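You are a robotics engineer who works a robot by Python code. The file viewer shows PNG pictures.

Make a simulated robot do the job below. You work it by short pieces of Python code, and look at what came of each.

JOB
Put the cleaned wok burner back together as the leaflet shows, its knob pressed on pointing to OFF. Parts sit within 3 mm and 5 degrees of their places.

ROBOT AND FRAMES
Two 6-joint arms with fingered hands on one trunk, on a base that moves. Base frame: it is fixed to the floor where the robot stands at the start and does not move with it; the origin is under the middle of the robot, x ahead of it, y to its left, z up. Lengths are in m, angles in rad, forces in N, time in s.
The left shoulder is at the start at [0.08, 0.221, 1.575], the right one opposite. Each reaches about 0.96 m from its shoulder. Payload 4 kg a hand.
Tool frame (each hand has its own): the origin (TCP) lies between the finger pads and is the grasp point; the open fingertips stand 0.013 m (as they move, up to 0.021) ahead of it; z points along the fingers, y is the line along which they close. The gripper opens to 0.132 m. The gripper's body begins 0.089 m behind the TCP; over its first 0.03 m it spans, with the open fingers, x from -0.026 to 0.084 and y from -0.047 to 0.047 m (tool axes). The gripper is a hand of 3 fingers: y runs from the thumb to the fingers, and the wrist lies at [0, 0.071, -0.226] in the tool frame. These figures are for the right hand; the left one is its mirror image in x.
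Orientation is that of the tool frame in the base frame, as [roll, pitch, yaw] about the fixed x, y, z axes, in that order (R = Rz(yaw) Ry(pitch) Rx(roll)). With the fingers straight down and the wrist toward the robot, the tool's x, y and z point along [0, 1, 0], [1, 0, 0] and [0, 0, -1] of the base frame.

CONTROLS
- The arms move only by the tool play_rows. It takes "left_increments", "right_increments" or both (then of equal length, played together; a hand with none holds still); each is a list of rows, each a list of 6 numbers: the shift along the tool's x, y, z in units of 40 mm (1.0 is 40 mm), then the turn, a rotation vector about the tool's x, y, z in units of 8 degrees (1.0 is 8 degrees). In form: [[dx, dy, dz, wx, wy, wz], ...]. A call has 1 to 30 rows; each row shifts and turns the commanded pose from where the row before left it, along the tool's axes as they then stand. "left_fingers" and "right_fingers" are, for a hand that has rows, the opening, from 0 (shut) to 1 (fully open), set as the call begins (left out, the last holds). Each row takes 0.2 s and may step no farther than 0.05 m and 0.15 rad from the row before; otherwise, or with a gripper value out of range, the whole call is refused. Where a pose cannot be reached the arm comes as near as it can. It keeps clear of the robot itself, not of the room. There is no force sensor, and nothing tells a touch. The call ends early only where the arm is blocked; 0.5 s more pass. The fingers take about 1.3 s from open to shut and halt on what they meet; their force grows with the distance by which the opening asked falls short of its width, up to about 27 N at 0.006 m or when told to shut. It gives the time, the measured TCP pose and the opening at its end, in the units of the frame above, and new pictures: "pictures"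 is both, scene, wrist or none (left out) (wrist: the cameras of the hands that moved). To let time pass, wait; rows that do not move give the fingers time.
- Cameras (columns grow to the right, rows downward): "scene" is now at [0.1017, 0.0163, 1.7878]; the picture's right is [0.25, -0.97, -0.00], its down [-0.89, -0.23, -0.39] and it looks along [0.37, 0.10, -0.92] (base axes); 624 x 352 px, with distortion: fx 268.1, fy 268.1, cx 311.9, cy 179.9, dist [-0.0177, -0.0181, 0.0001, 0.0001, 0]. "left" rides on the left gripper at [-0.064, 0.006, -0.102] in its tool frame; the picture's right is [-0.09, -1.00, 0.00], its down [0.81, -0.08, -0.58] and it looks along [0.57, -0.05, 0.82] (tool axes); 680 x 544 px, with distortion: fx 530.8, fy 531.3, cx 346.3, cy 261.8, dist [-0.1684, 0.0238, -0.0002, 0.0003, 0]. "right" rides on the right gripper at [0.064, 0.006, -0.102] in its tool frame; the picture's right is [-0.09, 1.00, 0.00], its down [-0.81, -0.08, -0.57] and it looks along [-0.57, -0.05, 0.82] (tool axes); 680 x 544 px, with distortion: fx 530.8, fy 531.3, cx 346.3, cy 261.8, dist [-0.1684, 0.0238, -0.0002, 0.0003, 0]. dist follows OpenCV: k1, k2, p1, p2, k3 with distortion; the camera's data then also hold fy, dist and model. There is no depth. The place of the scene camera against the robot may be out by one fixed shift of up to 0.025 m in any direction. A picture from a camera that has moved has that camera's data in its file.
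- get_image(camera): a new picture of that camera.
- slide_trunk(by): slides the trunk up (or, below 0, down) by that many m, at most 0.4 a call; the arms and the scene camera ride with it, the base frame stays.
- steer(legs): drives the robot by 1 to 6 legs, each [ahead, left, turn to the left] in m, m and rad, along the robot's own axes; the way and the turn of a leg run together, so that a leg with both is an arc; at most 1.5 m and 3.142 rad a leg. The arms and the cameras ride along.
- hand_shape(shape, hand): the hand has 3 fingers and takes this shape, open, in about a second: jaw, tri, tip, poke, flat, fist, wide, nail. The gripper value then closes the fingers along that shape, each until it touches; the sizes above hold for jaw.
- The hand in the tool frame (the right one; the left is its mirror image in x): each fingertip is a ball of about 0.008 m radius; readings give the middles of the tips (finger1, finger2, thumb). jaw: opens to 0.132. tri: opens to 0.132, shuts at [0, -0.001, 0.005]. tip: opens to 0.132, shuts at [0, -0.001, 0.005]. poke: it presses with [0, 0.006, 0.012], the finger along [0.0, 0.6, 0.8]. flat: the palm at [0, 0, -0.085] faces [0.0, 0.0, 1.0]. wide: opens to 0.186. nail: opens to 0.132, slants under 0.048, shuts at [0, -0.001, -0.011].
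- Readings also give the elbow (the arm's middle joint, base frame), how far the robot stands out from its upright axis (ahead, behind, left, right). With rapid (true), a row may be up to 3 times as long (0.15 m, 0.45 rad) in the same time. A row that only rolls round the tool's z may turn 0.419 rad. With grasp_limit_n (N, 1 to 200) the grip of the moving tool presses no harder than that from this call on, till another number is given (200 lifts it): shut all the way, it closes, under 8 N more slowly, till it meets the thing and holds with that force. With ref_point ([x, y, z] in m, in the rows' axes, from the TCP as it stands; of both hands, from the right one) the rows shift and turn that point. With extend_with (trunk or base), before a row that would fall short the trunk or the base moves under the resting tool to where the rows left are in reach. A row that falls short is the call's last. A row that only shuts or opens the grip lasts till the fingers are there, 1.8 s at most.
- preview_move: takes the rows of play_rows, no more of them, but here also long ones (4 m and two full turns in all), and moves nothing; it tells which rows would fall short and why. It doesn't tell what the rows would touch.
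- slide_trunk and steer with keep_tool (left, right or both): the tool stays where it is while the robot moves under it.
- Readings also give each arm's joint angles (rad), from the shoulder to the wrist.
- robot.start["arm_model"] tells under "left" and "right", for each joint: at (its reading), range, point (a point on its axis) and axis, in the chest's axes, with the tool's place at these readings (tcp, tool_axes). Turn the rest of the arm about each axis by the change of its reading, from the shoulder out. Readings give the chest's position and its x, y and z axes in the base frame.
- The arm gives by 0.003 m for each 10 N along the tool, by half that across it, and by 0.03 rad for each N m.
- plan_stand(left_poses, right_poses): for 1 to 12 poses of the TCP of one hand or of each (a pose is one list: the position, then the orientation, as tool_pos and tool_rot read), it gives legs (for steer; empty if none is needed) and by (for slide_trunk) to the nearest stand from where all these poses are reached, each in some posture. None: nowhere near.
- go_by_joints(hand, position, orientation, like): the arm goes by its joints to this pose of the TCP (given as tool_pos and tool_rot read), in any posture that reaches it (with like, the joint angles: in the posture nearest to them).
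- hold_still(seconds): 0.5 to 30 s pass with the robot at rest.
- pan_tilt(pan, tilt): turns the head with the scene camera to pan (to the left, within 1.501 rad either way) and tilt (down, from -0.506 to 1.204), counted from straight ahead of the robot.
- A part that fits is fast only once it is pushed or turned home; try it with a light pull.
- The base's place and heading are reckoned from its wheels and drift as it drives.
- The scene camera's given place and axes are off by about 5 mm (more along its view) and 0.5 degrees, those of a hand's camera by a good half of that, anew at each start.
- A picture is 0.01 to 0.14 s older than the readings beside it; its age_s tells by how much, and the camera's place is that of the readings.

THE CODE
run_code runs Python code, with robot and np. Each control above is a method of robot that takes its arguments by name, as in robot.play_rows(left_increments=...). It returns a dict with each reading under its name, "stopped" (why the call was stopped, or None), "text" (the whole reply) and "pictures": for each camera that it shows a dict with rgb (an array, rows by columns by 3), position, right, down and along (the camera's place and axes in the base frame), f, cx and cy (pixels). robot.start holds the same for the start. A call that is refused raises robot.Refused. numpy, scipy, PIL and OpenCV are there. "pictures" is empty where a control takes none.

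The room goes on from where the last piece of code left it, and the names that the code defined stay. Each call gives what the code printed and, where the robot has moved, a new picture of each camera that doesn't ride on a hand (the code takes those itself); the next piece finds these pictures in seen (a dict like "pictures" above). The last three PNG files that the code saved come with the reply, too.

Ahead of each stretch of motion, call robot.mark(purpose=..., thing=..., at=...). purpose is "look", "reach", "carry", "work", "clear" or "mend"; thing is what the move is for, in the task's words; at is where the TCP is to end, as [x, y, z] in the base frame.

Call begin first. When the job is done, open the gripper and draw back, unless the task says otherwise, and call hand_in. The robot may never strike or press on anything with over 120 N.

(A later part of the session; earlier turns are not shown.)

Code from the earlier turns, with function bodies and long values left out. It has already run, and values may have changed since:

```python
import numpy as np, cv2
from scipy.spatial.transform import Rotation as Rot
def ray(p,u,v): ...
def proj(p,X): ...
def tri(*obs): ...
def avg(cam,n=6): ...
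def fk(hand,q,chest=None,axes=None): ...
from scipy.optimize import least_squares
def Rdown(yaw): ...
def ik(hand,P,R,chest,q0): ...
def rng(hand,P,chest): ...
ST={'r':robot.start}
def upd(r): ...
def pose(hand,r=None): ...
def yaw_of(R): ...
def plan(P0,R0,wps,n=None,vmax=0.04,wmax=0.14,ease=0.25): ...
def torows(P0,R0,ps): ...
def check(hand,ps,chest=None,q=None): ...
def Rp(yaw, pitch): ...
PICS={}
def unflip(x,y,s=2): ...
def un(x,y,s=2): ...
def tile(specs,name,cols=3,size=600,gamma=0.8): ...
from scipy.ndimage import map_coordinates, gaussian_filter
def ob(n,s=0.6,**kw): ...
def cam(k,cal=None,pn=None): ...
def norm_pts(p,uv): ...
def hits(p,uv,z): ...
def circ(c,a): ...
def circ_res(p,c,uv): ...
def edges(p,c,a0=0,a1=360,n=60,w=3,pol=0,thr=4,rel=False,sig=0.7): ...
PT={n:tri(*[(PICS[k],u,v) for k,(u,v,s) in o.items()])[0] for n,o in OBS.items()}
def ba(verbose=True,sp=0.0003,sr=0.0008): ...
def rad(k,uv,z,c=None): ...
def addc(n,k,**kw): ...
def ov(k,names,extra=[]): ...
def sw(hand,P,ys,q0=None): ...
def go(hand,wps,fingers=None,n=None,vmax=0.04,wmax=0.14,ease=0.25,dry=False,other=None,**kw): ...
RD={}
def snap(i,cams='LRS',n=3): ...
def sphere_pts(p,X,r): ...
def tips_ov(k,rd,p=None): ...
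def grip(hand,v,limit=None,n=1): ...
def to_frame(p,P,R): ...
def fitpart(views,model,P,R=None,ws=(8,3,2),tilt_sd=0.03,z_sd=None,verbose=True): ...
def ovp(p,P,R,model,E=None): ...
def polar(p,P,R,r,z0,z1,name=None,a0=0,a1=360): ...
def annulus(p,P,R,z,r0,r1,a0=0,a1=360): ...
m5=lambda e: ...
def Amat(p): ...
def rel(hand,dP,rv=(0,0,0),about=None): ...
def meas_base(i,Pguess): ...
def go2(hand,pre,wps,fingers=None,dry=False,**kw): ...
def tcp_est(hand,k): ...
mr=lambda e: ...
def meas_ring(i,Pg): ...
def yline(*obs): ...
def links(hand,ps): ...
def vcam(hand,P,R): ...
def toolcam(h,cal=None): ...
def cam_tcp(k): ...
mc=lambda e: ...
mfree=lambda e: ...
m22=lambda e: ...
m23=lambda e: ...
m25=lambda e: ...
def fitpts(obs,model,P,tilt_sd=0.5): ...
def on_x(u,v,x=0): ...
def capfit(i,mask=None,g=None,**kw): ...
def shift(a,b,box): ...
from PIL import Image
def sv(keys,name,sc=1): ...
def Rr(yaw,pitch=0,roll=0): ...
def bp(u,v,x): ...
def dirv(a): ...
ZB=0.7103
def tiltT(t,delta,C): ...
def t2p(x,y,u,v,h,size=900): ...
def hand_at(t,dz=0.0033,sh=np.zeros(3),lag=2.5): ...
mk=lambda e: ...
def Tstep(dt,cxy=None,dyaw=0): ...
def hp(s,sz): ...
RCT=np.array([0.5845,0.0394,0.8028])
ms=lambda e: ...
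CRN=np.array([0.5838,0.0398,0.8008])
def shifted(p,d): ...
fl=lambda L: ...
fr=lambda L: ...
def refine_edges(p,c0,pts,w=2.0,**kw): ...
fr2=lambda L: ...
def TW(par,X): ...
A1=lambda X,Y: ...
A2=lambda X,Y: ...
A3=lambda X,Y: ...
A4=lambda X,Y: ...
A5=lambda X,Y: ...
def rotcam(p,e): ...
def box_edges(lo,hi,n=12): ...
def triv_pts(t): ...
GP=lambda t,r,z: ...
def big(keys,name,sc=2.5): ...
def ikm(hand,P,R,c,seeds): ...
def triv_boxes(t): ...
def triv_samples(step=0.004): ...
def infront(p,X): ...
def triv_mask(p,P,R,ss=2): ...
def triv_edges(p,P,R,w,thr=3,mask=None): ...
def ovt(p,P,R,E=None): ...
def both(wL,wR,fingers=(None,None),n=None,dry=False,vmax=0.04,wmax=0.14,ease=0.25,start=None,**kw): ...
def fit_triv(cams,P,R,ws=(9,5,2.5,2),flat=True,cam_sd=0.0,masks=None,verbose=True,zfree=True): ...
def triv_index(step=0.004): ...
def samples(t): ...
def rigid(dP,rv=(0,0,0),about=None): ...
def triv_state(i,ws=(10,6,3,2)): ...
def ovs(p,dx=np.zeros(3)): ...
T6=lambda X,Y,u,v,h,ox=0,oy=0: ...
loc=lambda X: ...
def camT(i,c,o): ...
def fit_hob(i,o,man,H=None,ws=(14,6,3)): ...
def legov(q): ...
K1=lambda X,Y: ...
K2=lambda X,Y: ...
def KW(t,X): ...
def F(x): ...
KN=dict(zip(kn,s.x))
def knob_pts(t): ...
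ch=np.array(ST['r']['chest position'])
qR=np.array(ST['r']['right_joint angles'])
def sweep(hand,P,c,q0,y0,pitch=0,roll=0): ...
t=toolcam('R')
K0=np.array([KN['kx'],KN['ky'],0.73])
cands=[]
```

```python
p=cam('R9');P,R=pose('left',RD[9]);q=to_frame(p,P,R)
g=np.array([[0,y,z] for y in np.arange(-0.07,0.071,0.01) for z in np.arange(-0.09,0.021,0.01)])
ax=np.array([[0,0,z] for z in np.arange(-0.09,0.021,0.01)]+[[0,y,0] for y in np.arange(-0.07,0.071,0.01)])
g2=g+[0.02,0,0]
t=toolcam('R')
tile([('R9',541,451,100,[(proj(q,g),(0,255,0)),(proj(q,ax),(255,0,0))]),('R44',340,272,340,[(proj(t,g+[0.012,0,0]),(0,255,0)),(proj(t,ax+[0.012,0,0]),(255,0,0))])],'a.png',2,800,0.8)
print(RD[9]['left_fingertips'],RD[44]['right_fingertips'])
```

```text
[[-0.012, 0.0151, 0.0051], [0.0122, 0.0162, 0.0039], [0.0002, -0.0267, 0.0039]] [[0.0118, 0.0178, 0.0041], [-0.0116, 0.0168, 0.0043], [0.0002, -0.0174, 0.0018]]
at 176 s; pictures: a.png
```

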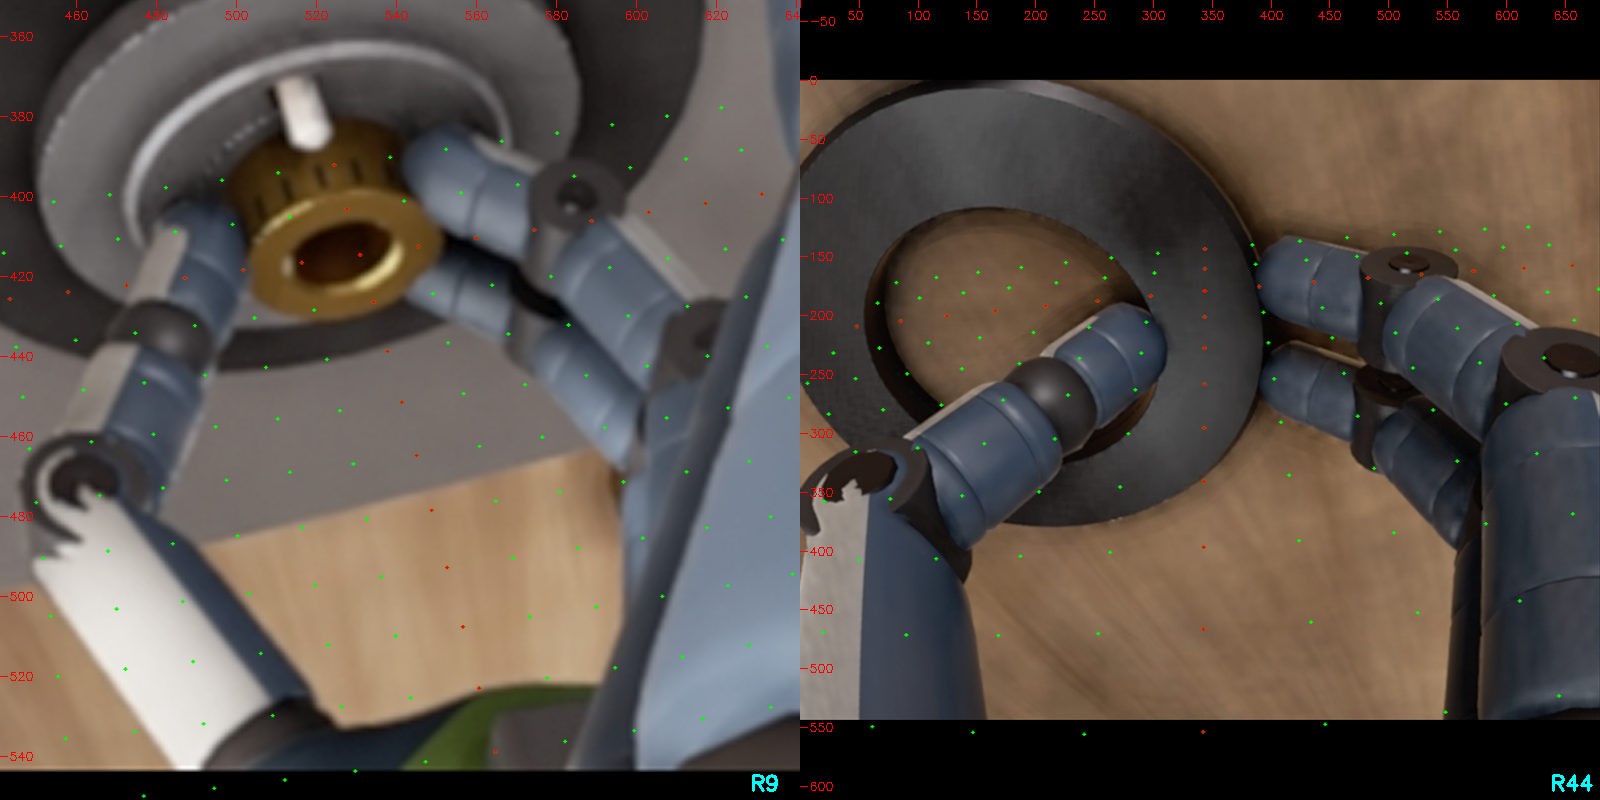

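```python
for nm,uv,x in[('DIP',(516,158),0.0205),('PIP',(655,238),0.0215),('PIP edge',(597,238),0.0215),('DIP edge',(475,158),0.0205),('thumb IP',(215,268),0),('thumb MP',(58,330),0.011),('thumb MP edge',(108,322),0.011)]:
    o,d=ray(t,*uv);s=(x-o[0])/d[0];print(nm,(o+s*d).round(4))
for nm,uv,x in[('DIP',(585,401),0.0205),('PIP',(618,436),0.0215),('thumb IP',(480,433),0),('thumb MP',(462,472),0.011),('thumb MP edge',(447,474),0.011),('tip',(553,393),0.012),('ttip',(491,412),0)]:
    o,d=ray(q,*uv);s=(x-o[0])/d[0];print('side',nm,(o+s*d).round(4))
print(CRN,RCT,PT)
```

```text
DIP [ 0.0205  0.0328 -0.0142]
PIP [ 0.0215  0.0446 -0.0448]
PIP edge [ 0.0215  0.0363 -0.0437]
DIP edge [ 0.0205  0.0254 -0.013 ]
thumb IP [ 0.     -0.0287 -0.0124]
thumb MP [ 0.011  -0.047  -0.0427]
thumb MP edge [ 0.011  -0.0383 -0.0414]
side DIP [ 0.0205  0.0321 -0.0109]
side PIP [ 0.0215  0.0432 -0.0413]
side thumb IP [ 0.     -0.0364 -0.0096]
side thumb MP [ 0.011  -0.0524 -0.0446]
side thumb MP edge [ 0.011  -0.0616 -0.0448]
side tip [0.012  0.0161 0.0061]
side ttip [ 0.     -0.0262  0.0066]
[0.5838 0.0398 0.8008] [0.5845 0.0394 0.8028] {'jet': array([0.58334089, 0.03982579, 0.78836147]), 'ign': array([0.5834644 , 0.01440666, 0.79354311]), 'ign0': array([0.58354179, 0.0142781 , 0.77118678]), 'spin': array([0.4262338 , 0.03875696, 0.78331265]), 'sBR': array([ 0.6816016 , -0.05784124,  0.77616097]), 'sFR': array([ 0.48559281, -0.05834683,  0.7762933 ]), 'sFL': array([0.48505687, 0.13744456, 0.77594776]), 'sBL': array([0.68098825, 0.13802969, 0.77641961]), 'leaf': array([0.74959459, 0.51679873, 0.71778324]), 'hBL': array([0.71112781, 0.17797391, 0.76762732]), 'hBR': array([ 0.71188063, -0.09735888,  0.76595358]), 'hFR': array([ 0.39119323, -0.09966656,  0.76601407]), 'btop': array([0.61898499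, 0.37217748, 0.73993451]), 'ringc': array([0.4688996 , 0.29493679, 0.72656084]), 'tBL': array([ 0.72204312, -0.15605994,  0.75360937]), 'tFL': array([ 0.51770382, -0.17849272,  0.75376469]), 'aB1': array([ 0.73011151, -0.25881148,  0.77640933]), 'aL0': array([ 0.62696363, -0.2389366 ,  0.76846891]), 'aL1': array([ 0.61981155, -0.16739904,  0.7704995 ])}
at 176 s; pictures: none, as the robot has not moved
```

```python
print(RD[67]['right_fingertips'],RD[68]['right_fingertips'],RD[45]['right_fingertips'],RD[21]['right_fingertips'])
c2=ch+[0,0,0.24]
qL=np.array(ST['r']['left_joint angles'])
tl=toolcam('L');print(tl['position'],tl['along'])
SP=PT['spin'].copy()
def camof(hand,P,R):
    t=toolcam(hand[0].upper());q=dict(t)
    q.update(position=P+R@t['position'],right=R@t['right'],down=R@t['down'],along=R@t['along']);return q
for yaw,pit,rol in[(285,20,0),(290,20,0),(285,15,0),(280,20,0),(280,20,-8),(290,15,-8)]:
    R=Rr(yaw,pit,rol)
    best=None
    for h in np.arange(265,305,1.):
        P=SP-0.185*dirv(h);P[2]=0.82
        uv=proj(camof('left',P,R),SP[None])[0]
        if best is None or abs(uv[0]-345)<best[0]: best=(abs(uv[0]-345),h,P,uv)
    _,h,P,uv=best
    q,e=ikm('left',P,R,c2,[qL,[0,0,0,1.5,0,-1,-2]])
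    print(yaw,pit,rol,h,P.round(3),uv.round(),q.round(2),round(e,4),camof('left',P,R)['position'].round(3))
```

```text
[[0.0117, 0.0093, 0.0049], [-0.0115, 0.0101, 0.005], [-0.0008, -0.0115, 0.0032]] [[0.0117, 0.0093, 0.0049], [-0.0119, 0.0109, 0.005], [-0.0008, -0.0115, 0.0032]] [[0.0123, 0.0139, 0.0045], [-0.0122, 0.0145, 0.0055], [0.0008, -0.0172, 0.004]] [[0.0116, 0.02, 0.0026], [-0.0119, 0.0205, 0.0019], [0.0002, -0.0148, -0.0009]]
[-0.0615272   0.00687479 -0.10088869] [ 0.57277944 -0.05688509  0.81773333]
285 20 0 289.0 [0.366 0.214 0.82 ] [343. 385.] [ 0.04 -0.57  0.    1.6   0.25 -0.29 -3.  ] 0.0106 [0.335 0.301 0.894]
290 20 0 294.0 [0.351 0.208 0.82 ] [343. 385.] [ 0.07 -0.61  0.    1.6   0.31 -0.25 -3.  ] 0.0003 [0.313 0.292 0.894]
285 15 0 290.0 [0.363 0.213 0.82 ] [347. 415.] [ 0.01 -0.57  0.    1.61  0.1  -0.31 -2.88] 0.0 [0.334 0.293 0.902]
280 20 0 284.0 [0.381 0.218 0.82 ] [343. 385.] [ 0.02 -0.53  0.    1.59  0.21 -0.33 -3.  ] 0.0209 [0.359 0.308 0.894]
280 20 -8 280.0 [0.394 0.221 0.82 ] [344. 387.] [ 0.04 -0.44  0.    1.58  0.19 -0.55 -3.  ] 0.0263 [0.385 0.313 0.894]
290 15 -8 291.0 [0.36  0.211 0.82 ] [345. 418.] [ 0.04 -0.53  0.    1.62  0.1  -0.49 -2.83] 0.0 [0.337 0.294 0.902]
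at 176 s; pictures: none, as the robot has not moved
```

```python
PL,RL=pose('left');PR,RR=pose('right')
robot.mark(purpose='clear',thing='pan support',at=(PR+[0,0,0.24]).round(3).tolist())
r=upd(robot.slide_trunk(by=0.24))
print(r['text'])
snap(74,'LRS',2)
Image.fromarray(np.hstack([PICS['L74']['rgb'],PICS['R74']['rgb']]).astype(np.uint8)).save('lr.png')
```

```text
time: 179.8
left_tool_pos: [0.5819, 0.109, 1.0646]
left_tool_rot: [3.094, -0.084, -1.563]
left_grip_width: 0.0398
left_shape: jaw
left_fingertips: [[-0.0124, 0.0276, 0.0057], [0.012, 0.0282, 0.0045], [0.0003, -0.0291, 0.0038]]
left_joint angles: [-0.332, -0.012, 0.0, 1.963, -0.145, -1.309, -2.78]
left_elbow: [0.2065, 0.238, 1.2018]
right_tool_pos: [0.5834, -0.029, 1.0634]
right_tool_rot: [3.095, 0.089, -1.573]
right_grip_width: 0.0404
right_shape: jaw
right_fingertips: [[0.0122, 0.0275, 0.0045], [-0.0119, 0.0266, 0.0049], [-0.0003, -0.0293, 0.004]]
right_joint angles: [-0.396, 0.017, 0.0, 1.927, -0.176, -1.307, -2.726]
right_elbow: [0.2142, -0.1758, 1.2029]
trunk travel left (down, up): [-0.832, 0.008]
robot x, y, heading: [0.0959, 0.0304, -0.005]
stands out: [0.561, 0.29, 0.312, 0.315]
chest position: [0.0962, 0.0275, 1.5774]
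chest axes: [[1.0, -0.004, -0.0018], [0.004, 1.0, -0.0001], [0.0018, 0.0, 1.0]]
head pan, tilt: [0.255, 1.169]
at 180 s; pictures: scene, lr.png
```

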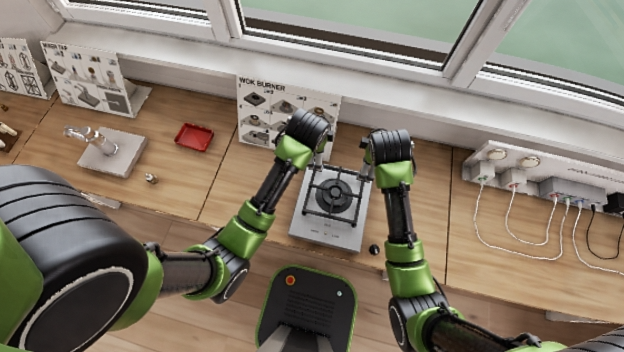

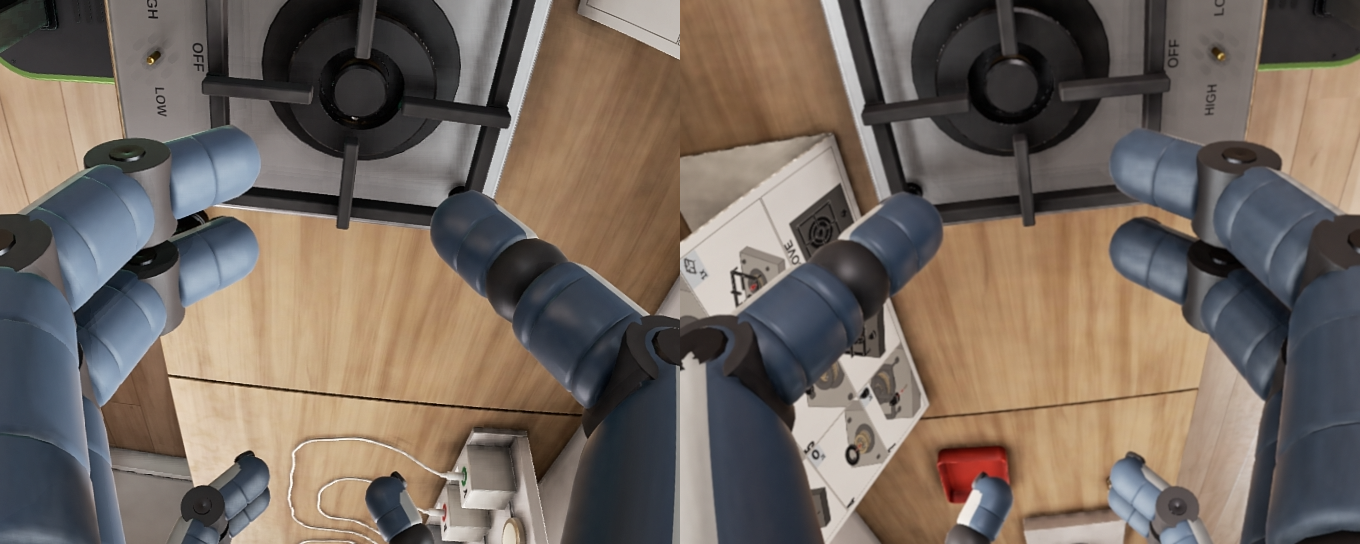

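```python
sp=[]
for k in['L74','R74']:
    p=cam(k);uv=proj(p,SP[None])[0];sp.append((k,uv[0],uv[1],25,[(uv[None],(0,255,0))]))
p=cam('S74');uv=proj(p,K0[None])[0];sp.append(('S74',uv[0],uv[1],25,[(proj(p,knob_pts(KN))[::5],(0,255,0))]))
tile(sp,'a.png',3,500,0.8)
RLp=Rr(290,13,-8)
PLp=np.array([0.362,0.214,0.818])
print(proj(camof('left',PLp,RLp),SP[None]))
KP=np.array([KN['kx'],KN['ky'],0])
Rk=Rr(203)
wL=[([0.47,0.18,0.97],Rr(282,9,-4)),(PLp,RLp)]
wR=[([0.45,-0.145,0.90],Rr(218)),(KP+[0,0,0.80],Rr(203)),(KP+[0,0,0.772],Rk)]
both(wL,wR,dry=True,vmax=0.04)
```

```text
[[336.86748864 433.21880744]]
left 0 [0.572 0.116 1.058] -89 [-0.32 -0.04  0.    1.96 -0.14 -1.29 -2.77] 0.0
left 3 [0.508 0.16  1.008] -82 [-0.24 -0.26  0.    2.03 -0.13 -1.13 -2.71] 0.0
left 6 [0.44  0.192 0.935] -76 [-0.14 -0.45  0.    1.95 -0.11 -0.88 -2.65] 0.0
left 9 [0.381 0.211 0.851] -72 [-0.03 -0.52  0.    1.73 -0.03 -0.61 -2.71] 0.0
left 11 [0.362 0.214 0.818] -70 [ 0.01 -0.52  0.    1.62  0.   -0.51 -2.74] 0.0
right 0 [ 0.573 -0.039  1.057] -93 [-0.39 -0.02  0.    1.94 -0.21 -1.3  -2.68] 0.0
right 3 [ 0.512 -0.095  1.004] -113 [-0.38 -0.22  0.    1.98 -0.44 -1.27 -2.31] 0.0
right 6 [ 0.458 -0.14   0.918] -137 [-0.41 -0.31  0.    1.8  -0.67 -1.29 -1.78] 0.0
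right 9 [ 0.424 -0.159  0.812] -155 [-0.42 -0.26  0.    1.43 -0.74 -1.26 -1.32] 0.0
right 11 [ 0.424 -0.16   0.772] -157 [-0.42 -0.19  0.    1.23 -0.77 -1.18 -1.2 ] 0.0
12 every row is in reach
left fingertips at the last pose, as now bent (base frame): [[0.332, 0.215, 0.815], [0.34, 0.193, 0.82], [0.389, 0.222, 0.811]]
right fingertips at the last pose, as now bent (base frame): [[0.402, -0.139, 0.767], [0.424, -0.13, 0.767], [0.435, -0.186, 0.768]]
at 180 s; pictures: scene, a.png
```

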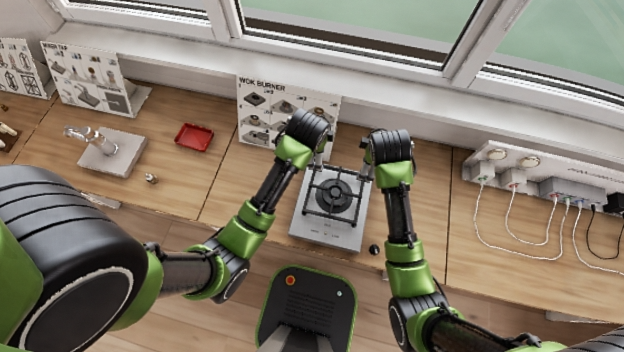

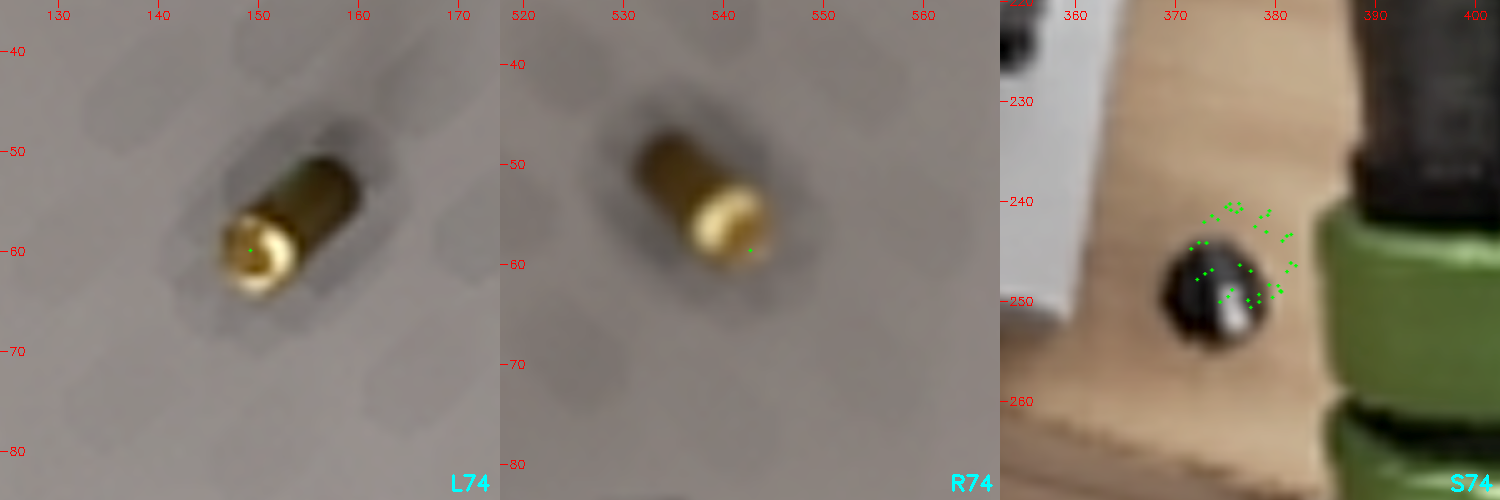

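```python
p=cam('S74');pts=np.array([PT[k] for k in['spin','hFR','sFR','sFL','hBR']])
uv=proj(p,K0[None])[0]
tile([('S74',345,235,45,[(proj(p,knob_pts(KN))[::5],(0,255,0)),(proj(p,pts),(255,0,0))])],'a.png',1,900,0.8)
p=cam('L74');uv=proj(p,K0[None])[0]
tile([('L74',uv[0],uv[1],35,[(proj(p,knob_pts(KN))[::2],(0,255,0))])],'b.png',1,600,0.8)
```

```text
at 180 s; pictures: a.png, b.png
```

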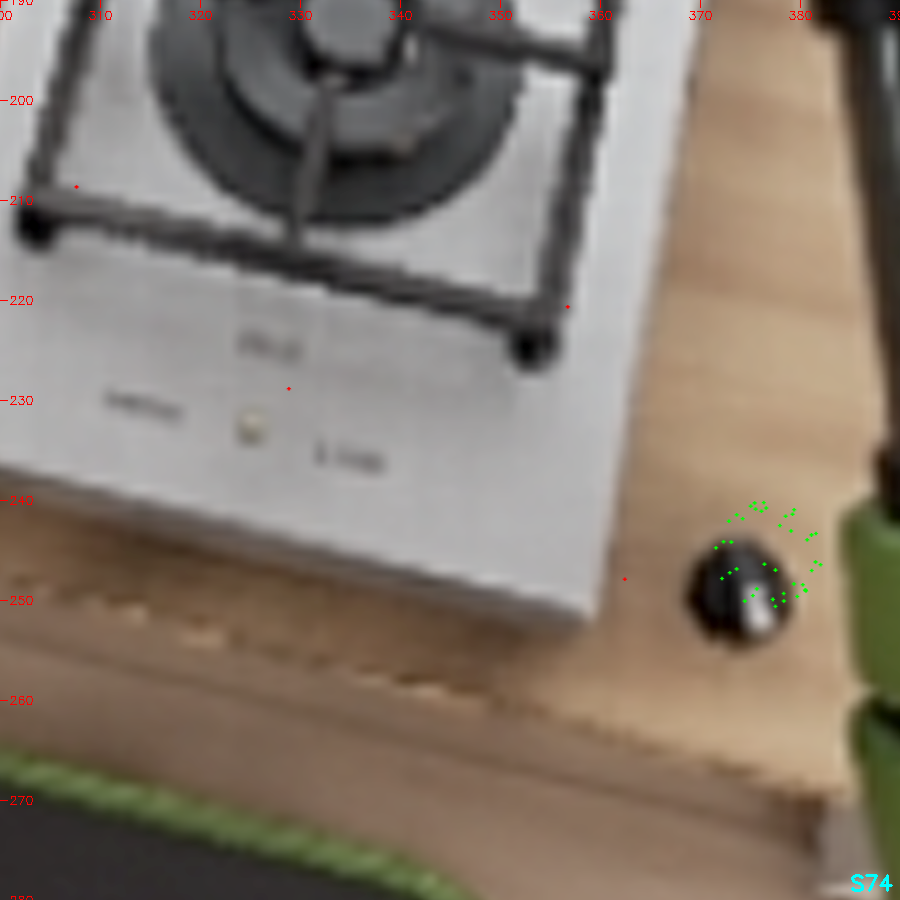

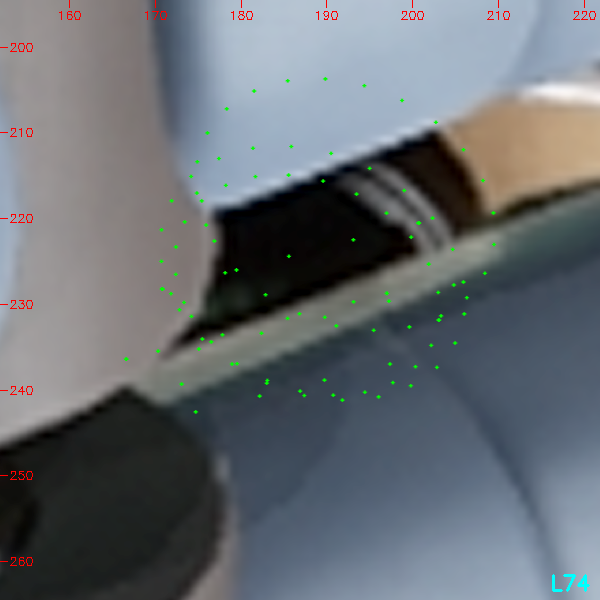

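```python
robot.mark(purpose='reach',thing='knob',at=[0.424,-0.160,0.743])
r=both(wL,wR,fingers=(None,0.19),n=14)
snap(75,'LR',3)
p=cam('R75');uv=proj(p,K0[None])[0]
pl=cam('L75');uvl=proj(pl,SP[None])[0]
tile([('R75',340,272,340),('R75',uv[0],uv[1],110,[(proj(p,knob_pts(KN)),(0,255,0))]),('L75',340,272,340),('L75',uvl[0],uvl[1],40,[(uvl[None],(0,255,0))])],'a.png',2,750,0.7)
```

```text
rows 14 t 183.1 stopped None
left [0.3609 0.214  0.8186] err [-1.1 -0.   0.6] [ 0.07 -0.04 -0.06] 0.0395 [[-0.0124, 0.0276, 0.0057], [0.012, 0.0282, 0.0045], [0.0003, -0.0291, 0.0038]] [0.016, -0.529, 0.0, 1.632, 0.007, -0.499, -2.745]
right [ 0.4246 -0.159   0.773 ] err [0.7 0.6 1. ] [0.03 0.01 0.18] 0.0255 [[0.0121, 0.0199, 0.0047], [-0.0121, 0.0202, 0.0051], [0.0001, -0.0205, 0.0047]] [-0.422, -0.192, 0.0, 1.241, -0.766, -1.187, -1.208]
at 183 s; pictures: scene, a.png
```

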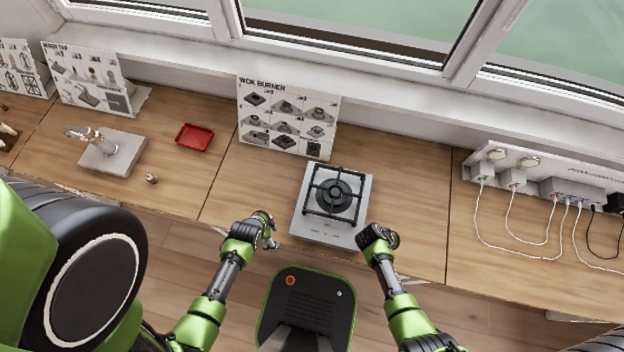

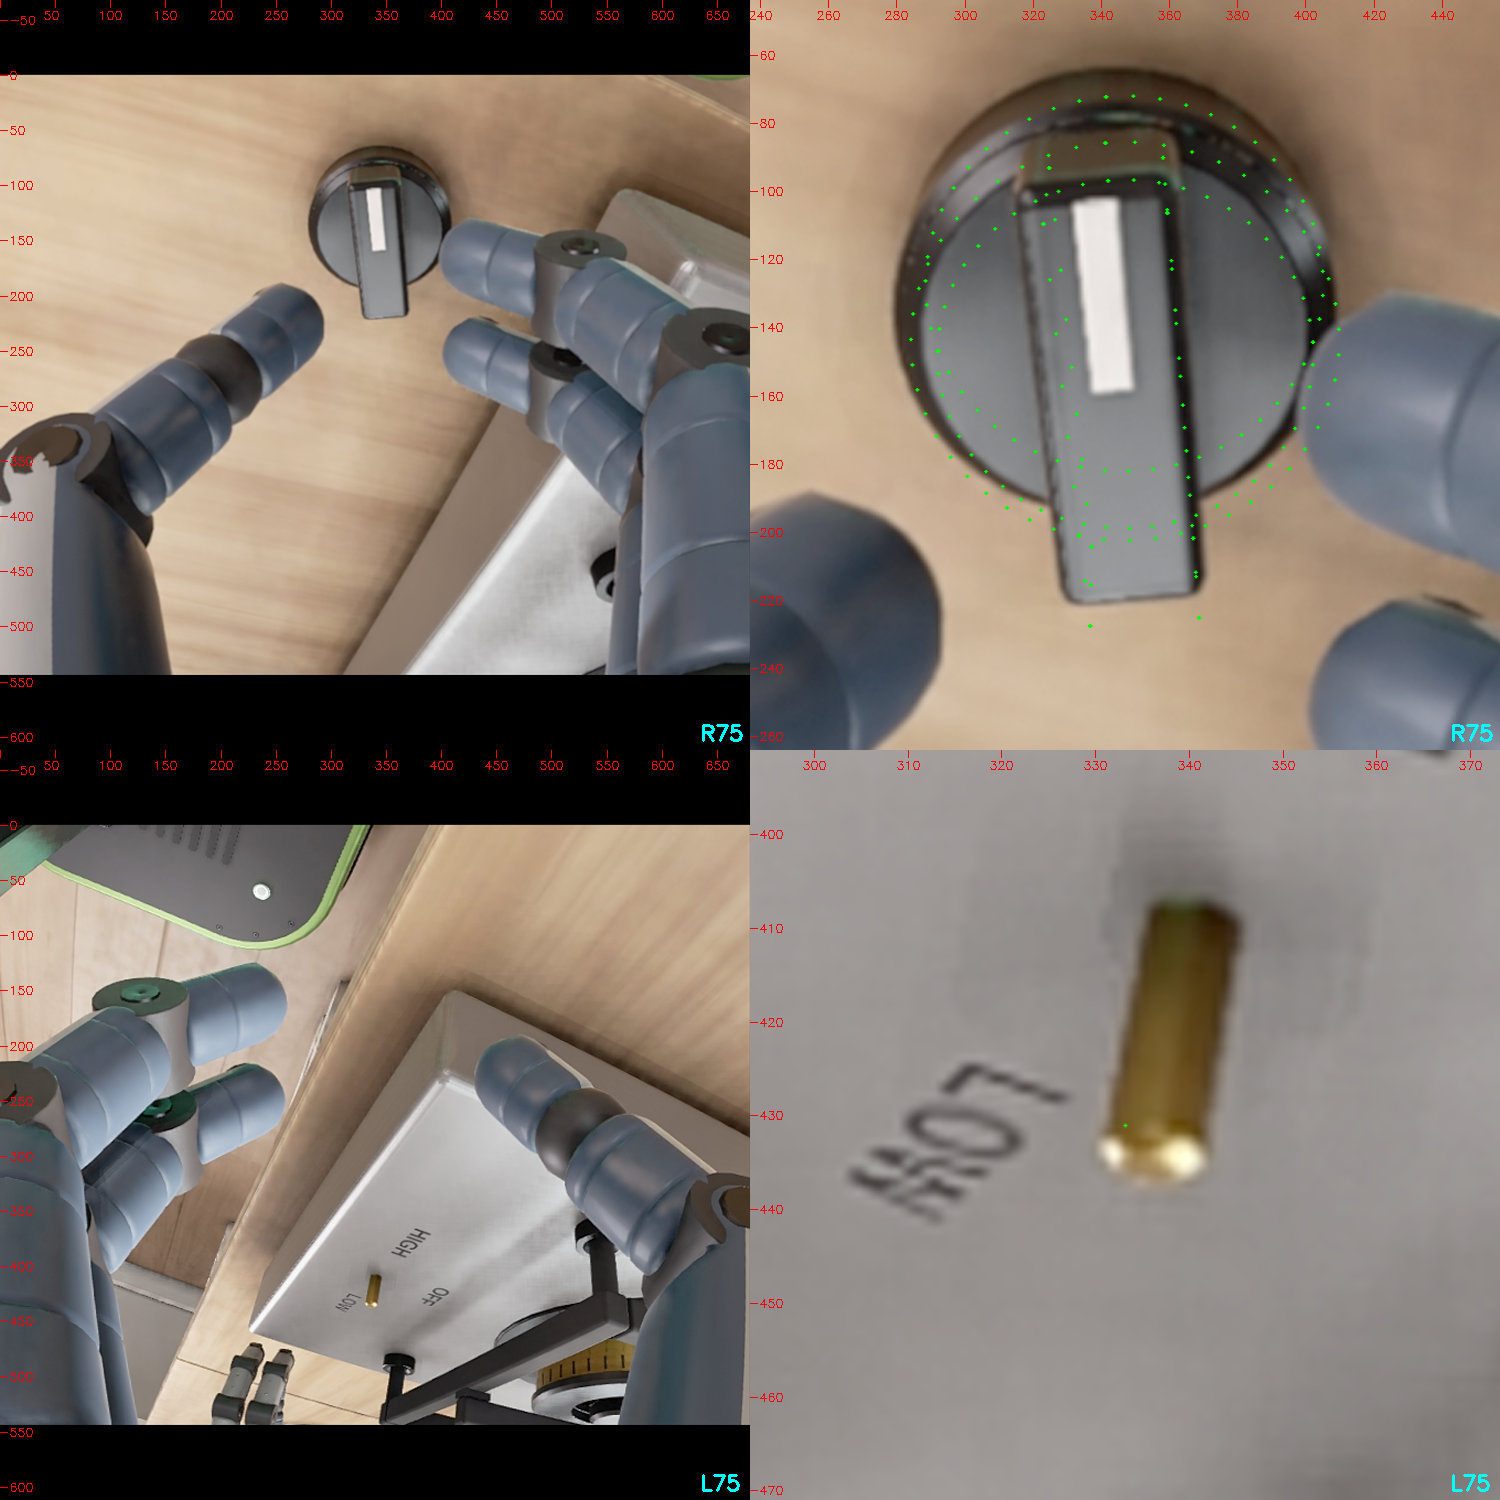

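```python
tile([('R75',345,142,85)],'a.png',1,1360,0.6)
```

```text
at 183 s; pictures: a.png
```

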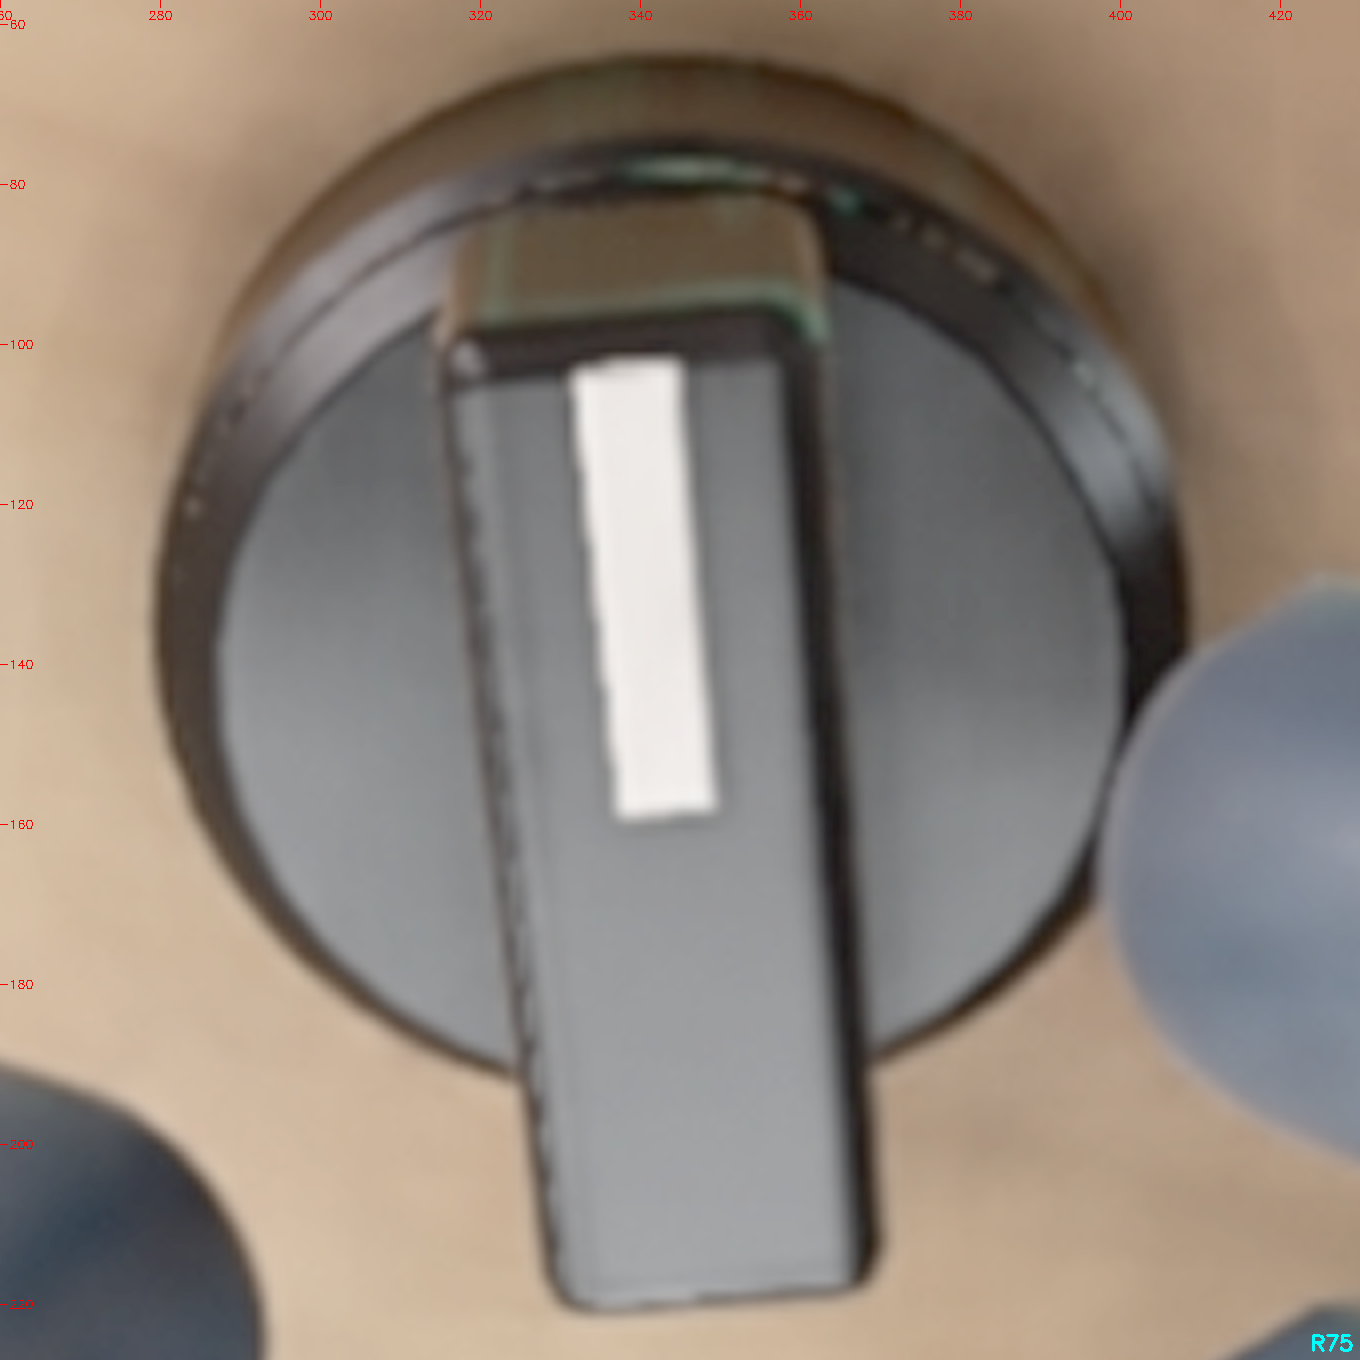

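```python
def tp(L,u=345,v=142,h=85,size=1360): return np.array([[u+(x-size/2)*2*h/size,v+(y-size/2)*2*h/size] for x,y in L])
O75=dict(bot=tp([(680,52),(560,62),(450,102),(350,170),(280,255),(800,68),(900,110),(1000,182),(1080,270)]),
 up=tp([(680,135),(560,148),(450,180),(350,238),(270,315),(800,150),(900,185),(1000,245),(1080,310),(152,630),(1190,600)]),
 top=tp([(216,690),(230,560),(280,445),(360,360),(430,315),(850,285),(950,335),(1040,420),(1100,530),(1125,650),(1110,790),(1060,910),(980,995),(880,1052),(510,1070),(400,1020),(310,935),(245,820)]),
 bl=tp([(437,400),(475,700),(520,1070),(545,1250)]),br=tp([(830,400),(852,750),(872,1070),(885,1240)]),
 near=tp([(520,378),(730,362)]),far=tp([(620,1302),(820,1288)]),nearv=tp([(520,328),(730,312)]),
 mark=tp([(572,366),(682,358),(717,808),(616,820)]))
def line_res(q,A,B,uv):
    s=np.linspace(-0.2,1.2,40)[:,None];u=proj(q,np.array(A)+(np.array(B)-np.array(A))*s)
    out=[]
    for x in np.atleast_2d(uv):
        j=min(np.argmin(np.linalg.norm(u-x,axis=1)),38);t=u[j+1]-u[j];t/=np.linalg.norm(t);d=x-u[j];out.append(d[0]*t[1]-d[1]*t[0])
    return np.array(out)
SH=dict(rs=0.019,zr=0.0146,rt=0.0166,zs=0.017,hw=0.0058,hl=0.018,b=0.0012,zt=0.031,m0=0.0168,m1=0.002,mw=0.0016)
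def kres(q,S,O):
    out=[]
    for n,c in(('bot',[0,0,0,S['rs']]),('up',[0,0,S['zr'],S['rs']]),('top',[0,0,S['zs'],S['rt']])):
        if n in O and len(O[n]): out.append(circ_res(q,c,O[n]))
    hl,hw,b,zt=S['hl'],S['hw'],S['b'],S['zt']
    for n,A,B in(('bl',[-hl,hw,zt-b],[hl,hw,zt-b]),('br',[-hl,-hw,zt-b],[hl,-hw,zt-b]),('near',[hl-b,-hw,zt],[hl-b,hw,zt]),('far',[-hl+b,-hw,zt],[-hl+b,hw,zt]),('nearv',[hl,-hw,zt-b*.6],[hl,hw,zt-b*.6])):
        if n in O: out.append(line_res(q,A,B,O[n]))
    if 'mark' in O:
        M=np.array([[S['m0'],S['mw'],zt+2e-4],[S['m0'],-S['mw'],zt+2e-4],[S['m1'],-S['mw'],zt+2e-4],[S['m1'],S['mw'],zt+2e-4]])
        out.append((proj(q,M)-O['mark']).ravel())
    return np.concatenate(out)
ks=list(SH)
p=cam('R75')
def f(x):
    S=dict(zip(ks,x[4:]));q=to_frame(p,x[:3],Rot.from_rotvec([0,0,x[3]]).as_matrix())
    return np.r_[kres(q,S,O75),(x[2]-ZB)/3e-4]
s=least_squares(f,np.r_[KN['kx'],KN['ky'],ZB,KN['psi'],[SH[k] for k in ks]],x_scale=1e-3)
print(s.x[:3].round(4),np.degrees(s.x[3]),dict(zip(ks,(s.x[4:]*1e3).round(2))),s.fun.round(1))
cov=np.linalg.inv(s.jac.T@s.jac)*0.3**2;print((np.sqrt(np.diag(cov))*1e3).round(2))
SH=dict(zip(ks,s.x[4:]));KP75=s.x[:3].copy();PSI75=np.degrees(s.x[3])
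Pt,Rt=cam_tcp('R75');print(Pt,yaw_of(Rt),Rt.T@(KP75-Pt),pose('right')[0])
```

```text
[ 0.4224 -0.161   0.7103] 202.6708746899967 {'rs': np.float64(19.94), 'zr': np.float64(11.55), 'rt': np.float64(17.17), 'zs': np.float64(16.44), 'hw': np.float64(6.36), 'hl': np.float64(18.97), 'b': np.float64(1.41), 'zt': np.float64(31.0), 'm0': np.float64(17.88), 'm1': np.float64(1.81), 'mw': np.float64(1.77)} [-0.3 -0.6 -0.4  0.   1.  -0.3  0.3  0.8  0.6  0.1  0.2 -0.2 -0.3 -0.   0.1  0.2  0.1 -0.8 -0.4 -0.   0.  -0.3 -0.8 -0.3  0.2  0.4 -0.  -0.   0.4
  0.6  0.4 -0.6 -0.4  0.3  0.4 -0.3 -0.   0.3  0.1 -0.2 -0.3 -0.8 -0.6 -0.3 -0.  -0.2 -0.1  0.1 -0.   0.1 -0.1  0.1 -0.1  0.1 -0.2 -0.1  0.4  0.2
  0.2 -0.3  0. ]
[0.1  0.03 0.09 1.88 0.07 0.2  0.04 0.24 0.03 0.06 0.07 0.23 0.07 0.08 0.04]
[ 0.42287718 -0.15975088  0.77291178] -156.79698611926065 [ 0.00103598 -0.00103023  0.06260829] [ 0.4246 -0.159   0.773 ]
at 183 s; pictures: none, as the robot has not moved
```

```python
P,R=pose('right')
d=R@np.array([0.0008,-0.0008,0]);d[2]=-0.0306
tgt=rel('right',d,(0,0,-0.4))
r=go('right',[tgt],fingers=0.16,n=4)
snap(76,'LR',3)
def kmodel(S=None):
    S=S or SH;a=np.linspace(0,2*np.pi,48)
    hl,hw,b,zt=S['hl'],S['hw'],S['b'],S['zt']
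    l=np.linspace(0,1,8)[:,None]
    def seg(A,B): return np.array(A)+(np.array(B)-np.array(A))*l
    M=np.array([[S['m0'],S['mw'],zt+2e-4],[S['m0'],-S['mw'],zt+2e-4],[S['m1'],-S['mw'],zt+2e-4],[S['m1'],S['mw'],zt+2e-4]])
    return np.vstack([circ([0,0,0,S['rs']],a),circ([0,0,S['zs'],S['rt']],a),seg([-hl,hw,zt-b],[hl,hw,zt-b]),seg([-hl,-hw,zt-b],[hl,-hw,zt-b]),seg([-hl+b,-hw,zt],[-hl+b,hw,zt]),M])
Rk75=Rot.from_rotvec([0,0,np.radians(PSI75)]).as_matrix()
p=cam('R76');q=to_frame(p,KP75,Rk75)
tile([('R76',345,190,150,[(proj(q,kmodel()),(0,255,0))])],'a.png',1,1200,0.6)
```

```text
right rows 4 t 184.2 stopped None pos [ 0.4242 -0.1599  0.7425] err mm [0.  0.2 0.1] rot err deg [-0.02  0.05 -0.06] yaw -157.3 grip 0.0202
 tips [[0.0122, 0.0181, 0.0059], [-0.012, 0.0188, 0.0046], [-0.0002, -0.0187, 0.0045]] q [-0.419, -0.131, 0.0, 1.072, -0.799, -1.114, -1.122] chest [0.0944, 0.0277, 1.5774]
at 184 s; pictures: scene, a.png
```

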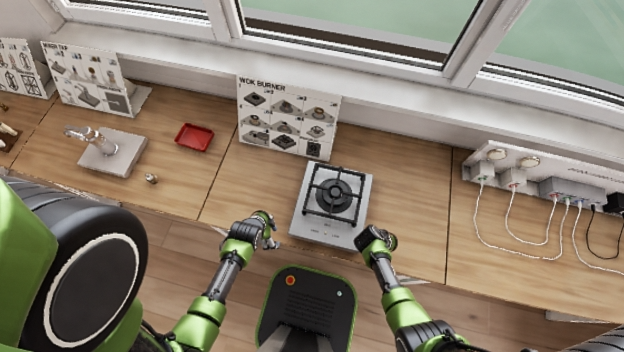

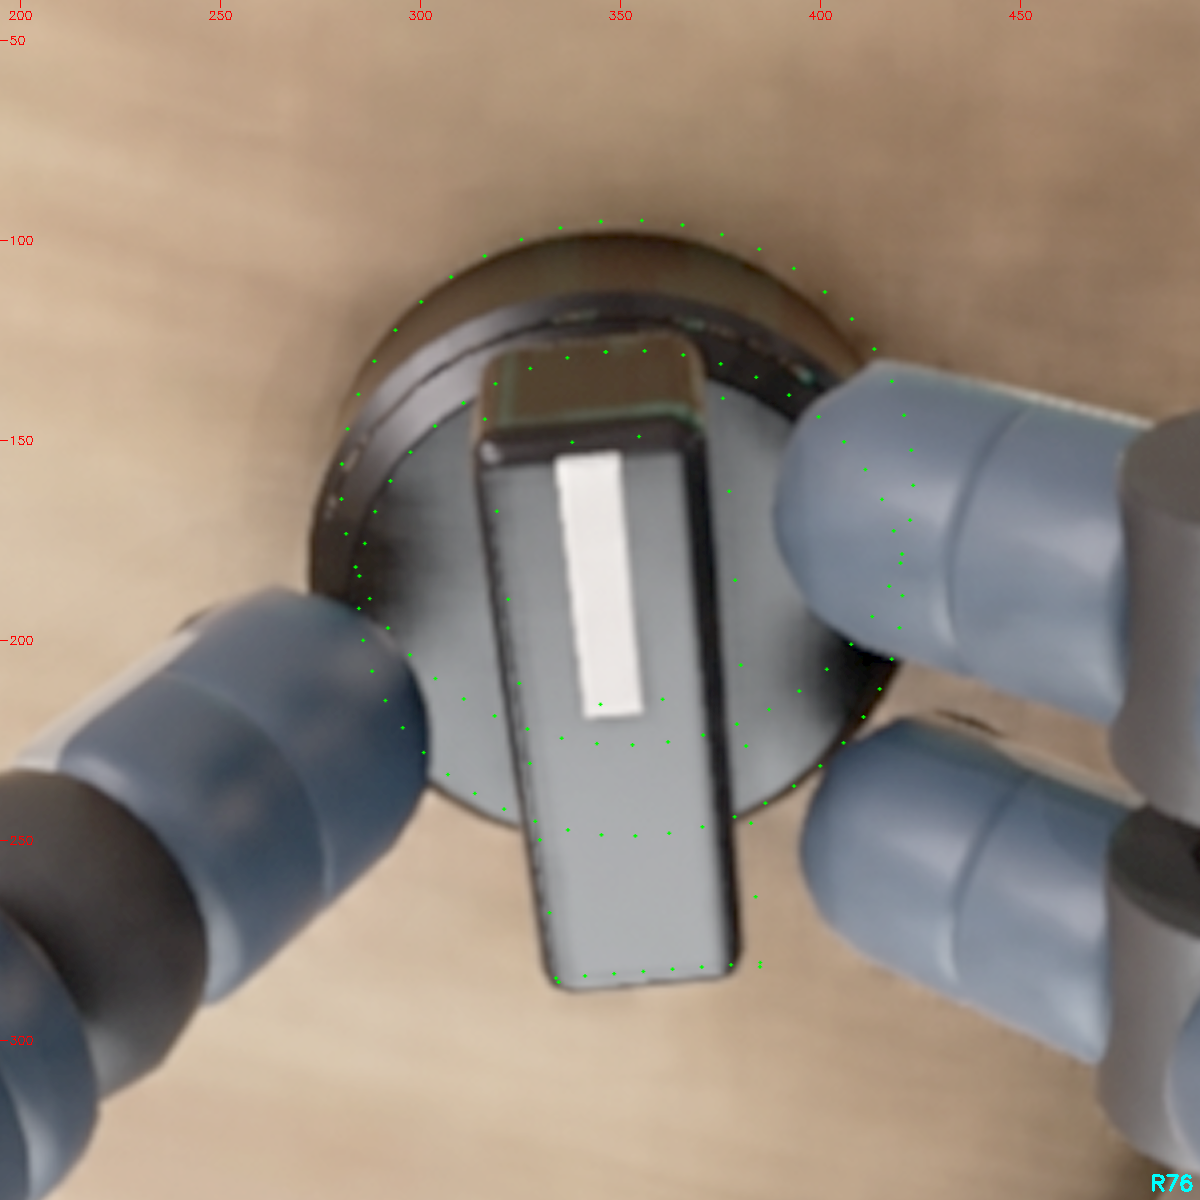

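```python
def line_edges(q,A,B,n=8,w=3,sig=0.7,thr=4,pol=0,lo=0.1,hi=0.9):
    im=gaussian_filter(q['rgb'].astype(float).mean(2),sig);s=np.arange(-w,w+.01,.1);out=[]
    A,B=np.array(A),np.array(B)
    for a in np.linspace(lo,hi,n):
        X=A+(B-A)*a;u=proj(q,X[None])[0];t=proj(q,(X+(B-A)*1e-2)[None])[0]-u;t/=np.linalg.norm(t);nn=np.array([t[1],-t[0]])
        pr=sum(map_coordinates(im,(u+s[:,None]*nn+tt*t)[:,::-1].T,order=1) for tt in(-1,0,1))/3
        g=np.gradient(gaussian_filter(pr,4,mode='nearest'),0.1);m=np.abs(g) if pol==0 else pol*g;j=np.argmax(m)
        if 2<j<len(s)-3 and m[j]>thr: out.append(u+s[j]*nn)
    return np.array(out).reshape(-1,2)
T=lambda L: tp(L,345,190,150,1200)
O76=dict(bot=T([(610,230),(500,254),(400,320),(720,248),(820,310)]),
 up=T([(610,292),(500,310),(400,372),(720,305),(308,570)]),
 top=T([(348,560),(372,485),(430,425),(740,388),(480,816),(770,803),(850,735)]),
 bl=T([(472,480),(497,650),(524,840),(541,950)]),br=T([(712,480),(724,650),(735,830),(743,940)]),
 near=T([(530,463),(650,453)]),far=T([(590,987),(700,978)]),
 mark=T([(555,457),(620,451),(643,713),(584,718)]))
tR=toolcam('R')
RK0=np.diag([1.,-1,-1])
def fit_knob(O,x0=None,tilt_sd=None,camt=None):
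    camt=camt or tR
    def f(x):
        q=to_frame(camt,x[:3],Rot.from_rotvec(x[3:]).as_matrix()@RK0)
        r=kres(q,SH,O)
        return r if tilt_sd is None else np.r_[r,x[3:5]/np.radians(tilt_sd)*0.3]
    s=least_squares(f,np.r_[0,0,0.032,0,0,0] if x0 is None else x0,x_scale=[1e-3]*3+[1e-2]*3)
    cov=np.linalg.inv(s.jac.T@s.jac)*0.4**2;sd=np.sqrt(np.diag(cov))
    print('knob bottom in tool mm',(s.x[:3]*1e3).round(2),'rot deg',np.degrees(s.x[3:]).round(2),'sd',(sd[:3]*1e3).round(2),np.degrees(sd[3:]).round(2),'rms',s.fun.std().round(2))
    return s.x
x76=fit_knob(O76);x76b=fit_knob(O76,tilt_sd=0.1)
x75=fit_knob(O75,np.r_[0,0,0.06,0,0,0])
```

```text
knob bottom in tool mm [-0.07  0.16 31.63] rot deg [ 0.05  0.05 -0.05] sd [0.08 0.07 0.15] [0.15 0.11 0.13] rms 0.42
knob bottom in tool mm [-0.07  0.17 31.62] rot deg [ 0.02  0.03 -0.04] sd [0.07 0.05 0.15] [0.1  0.08 0.13] rms 0.41
knob bottom in tool mm [ 1.04 -1.1  62.6 ] rot deg [0.3  0.11 0.49] sd [0.06 0.05 0.17] [0.13 0.11 0.15] rms 0.35
at 184 s; pictures: none, as the robot has not moved
```

```python
r=grip('right',0.0,limit=12)
snap(77,'R',3)
def kov(k,x,half=150,c=(345,190)):
    t=dict(tR);t['rgb']=PICS[k]['rgb'];q=to_frame(t,x[:3],Rot.from_rotvec(x[3:]).as_matrix()@RK0)
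    return (k,c[0],c[1],half,[(proj(q,kmodel()),(0,255,0))])
tile([kov('R77',x76)],'a.png',1,1200,0.6)
```

```text
right grip -> 0.0099 t 185.6 stopped None pos [ 0.424  -0.1601  0.7423] rot [ 179.97   -0.06 -157.22] tips [[0.0122, 0.013, 0.0055], [-0.0122, 0.0129, 0.0051], [0.0002, -0.0118, 0.0024]]
at 186 s; pictures: scene, a.png
```

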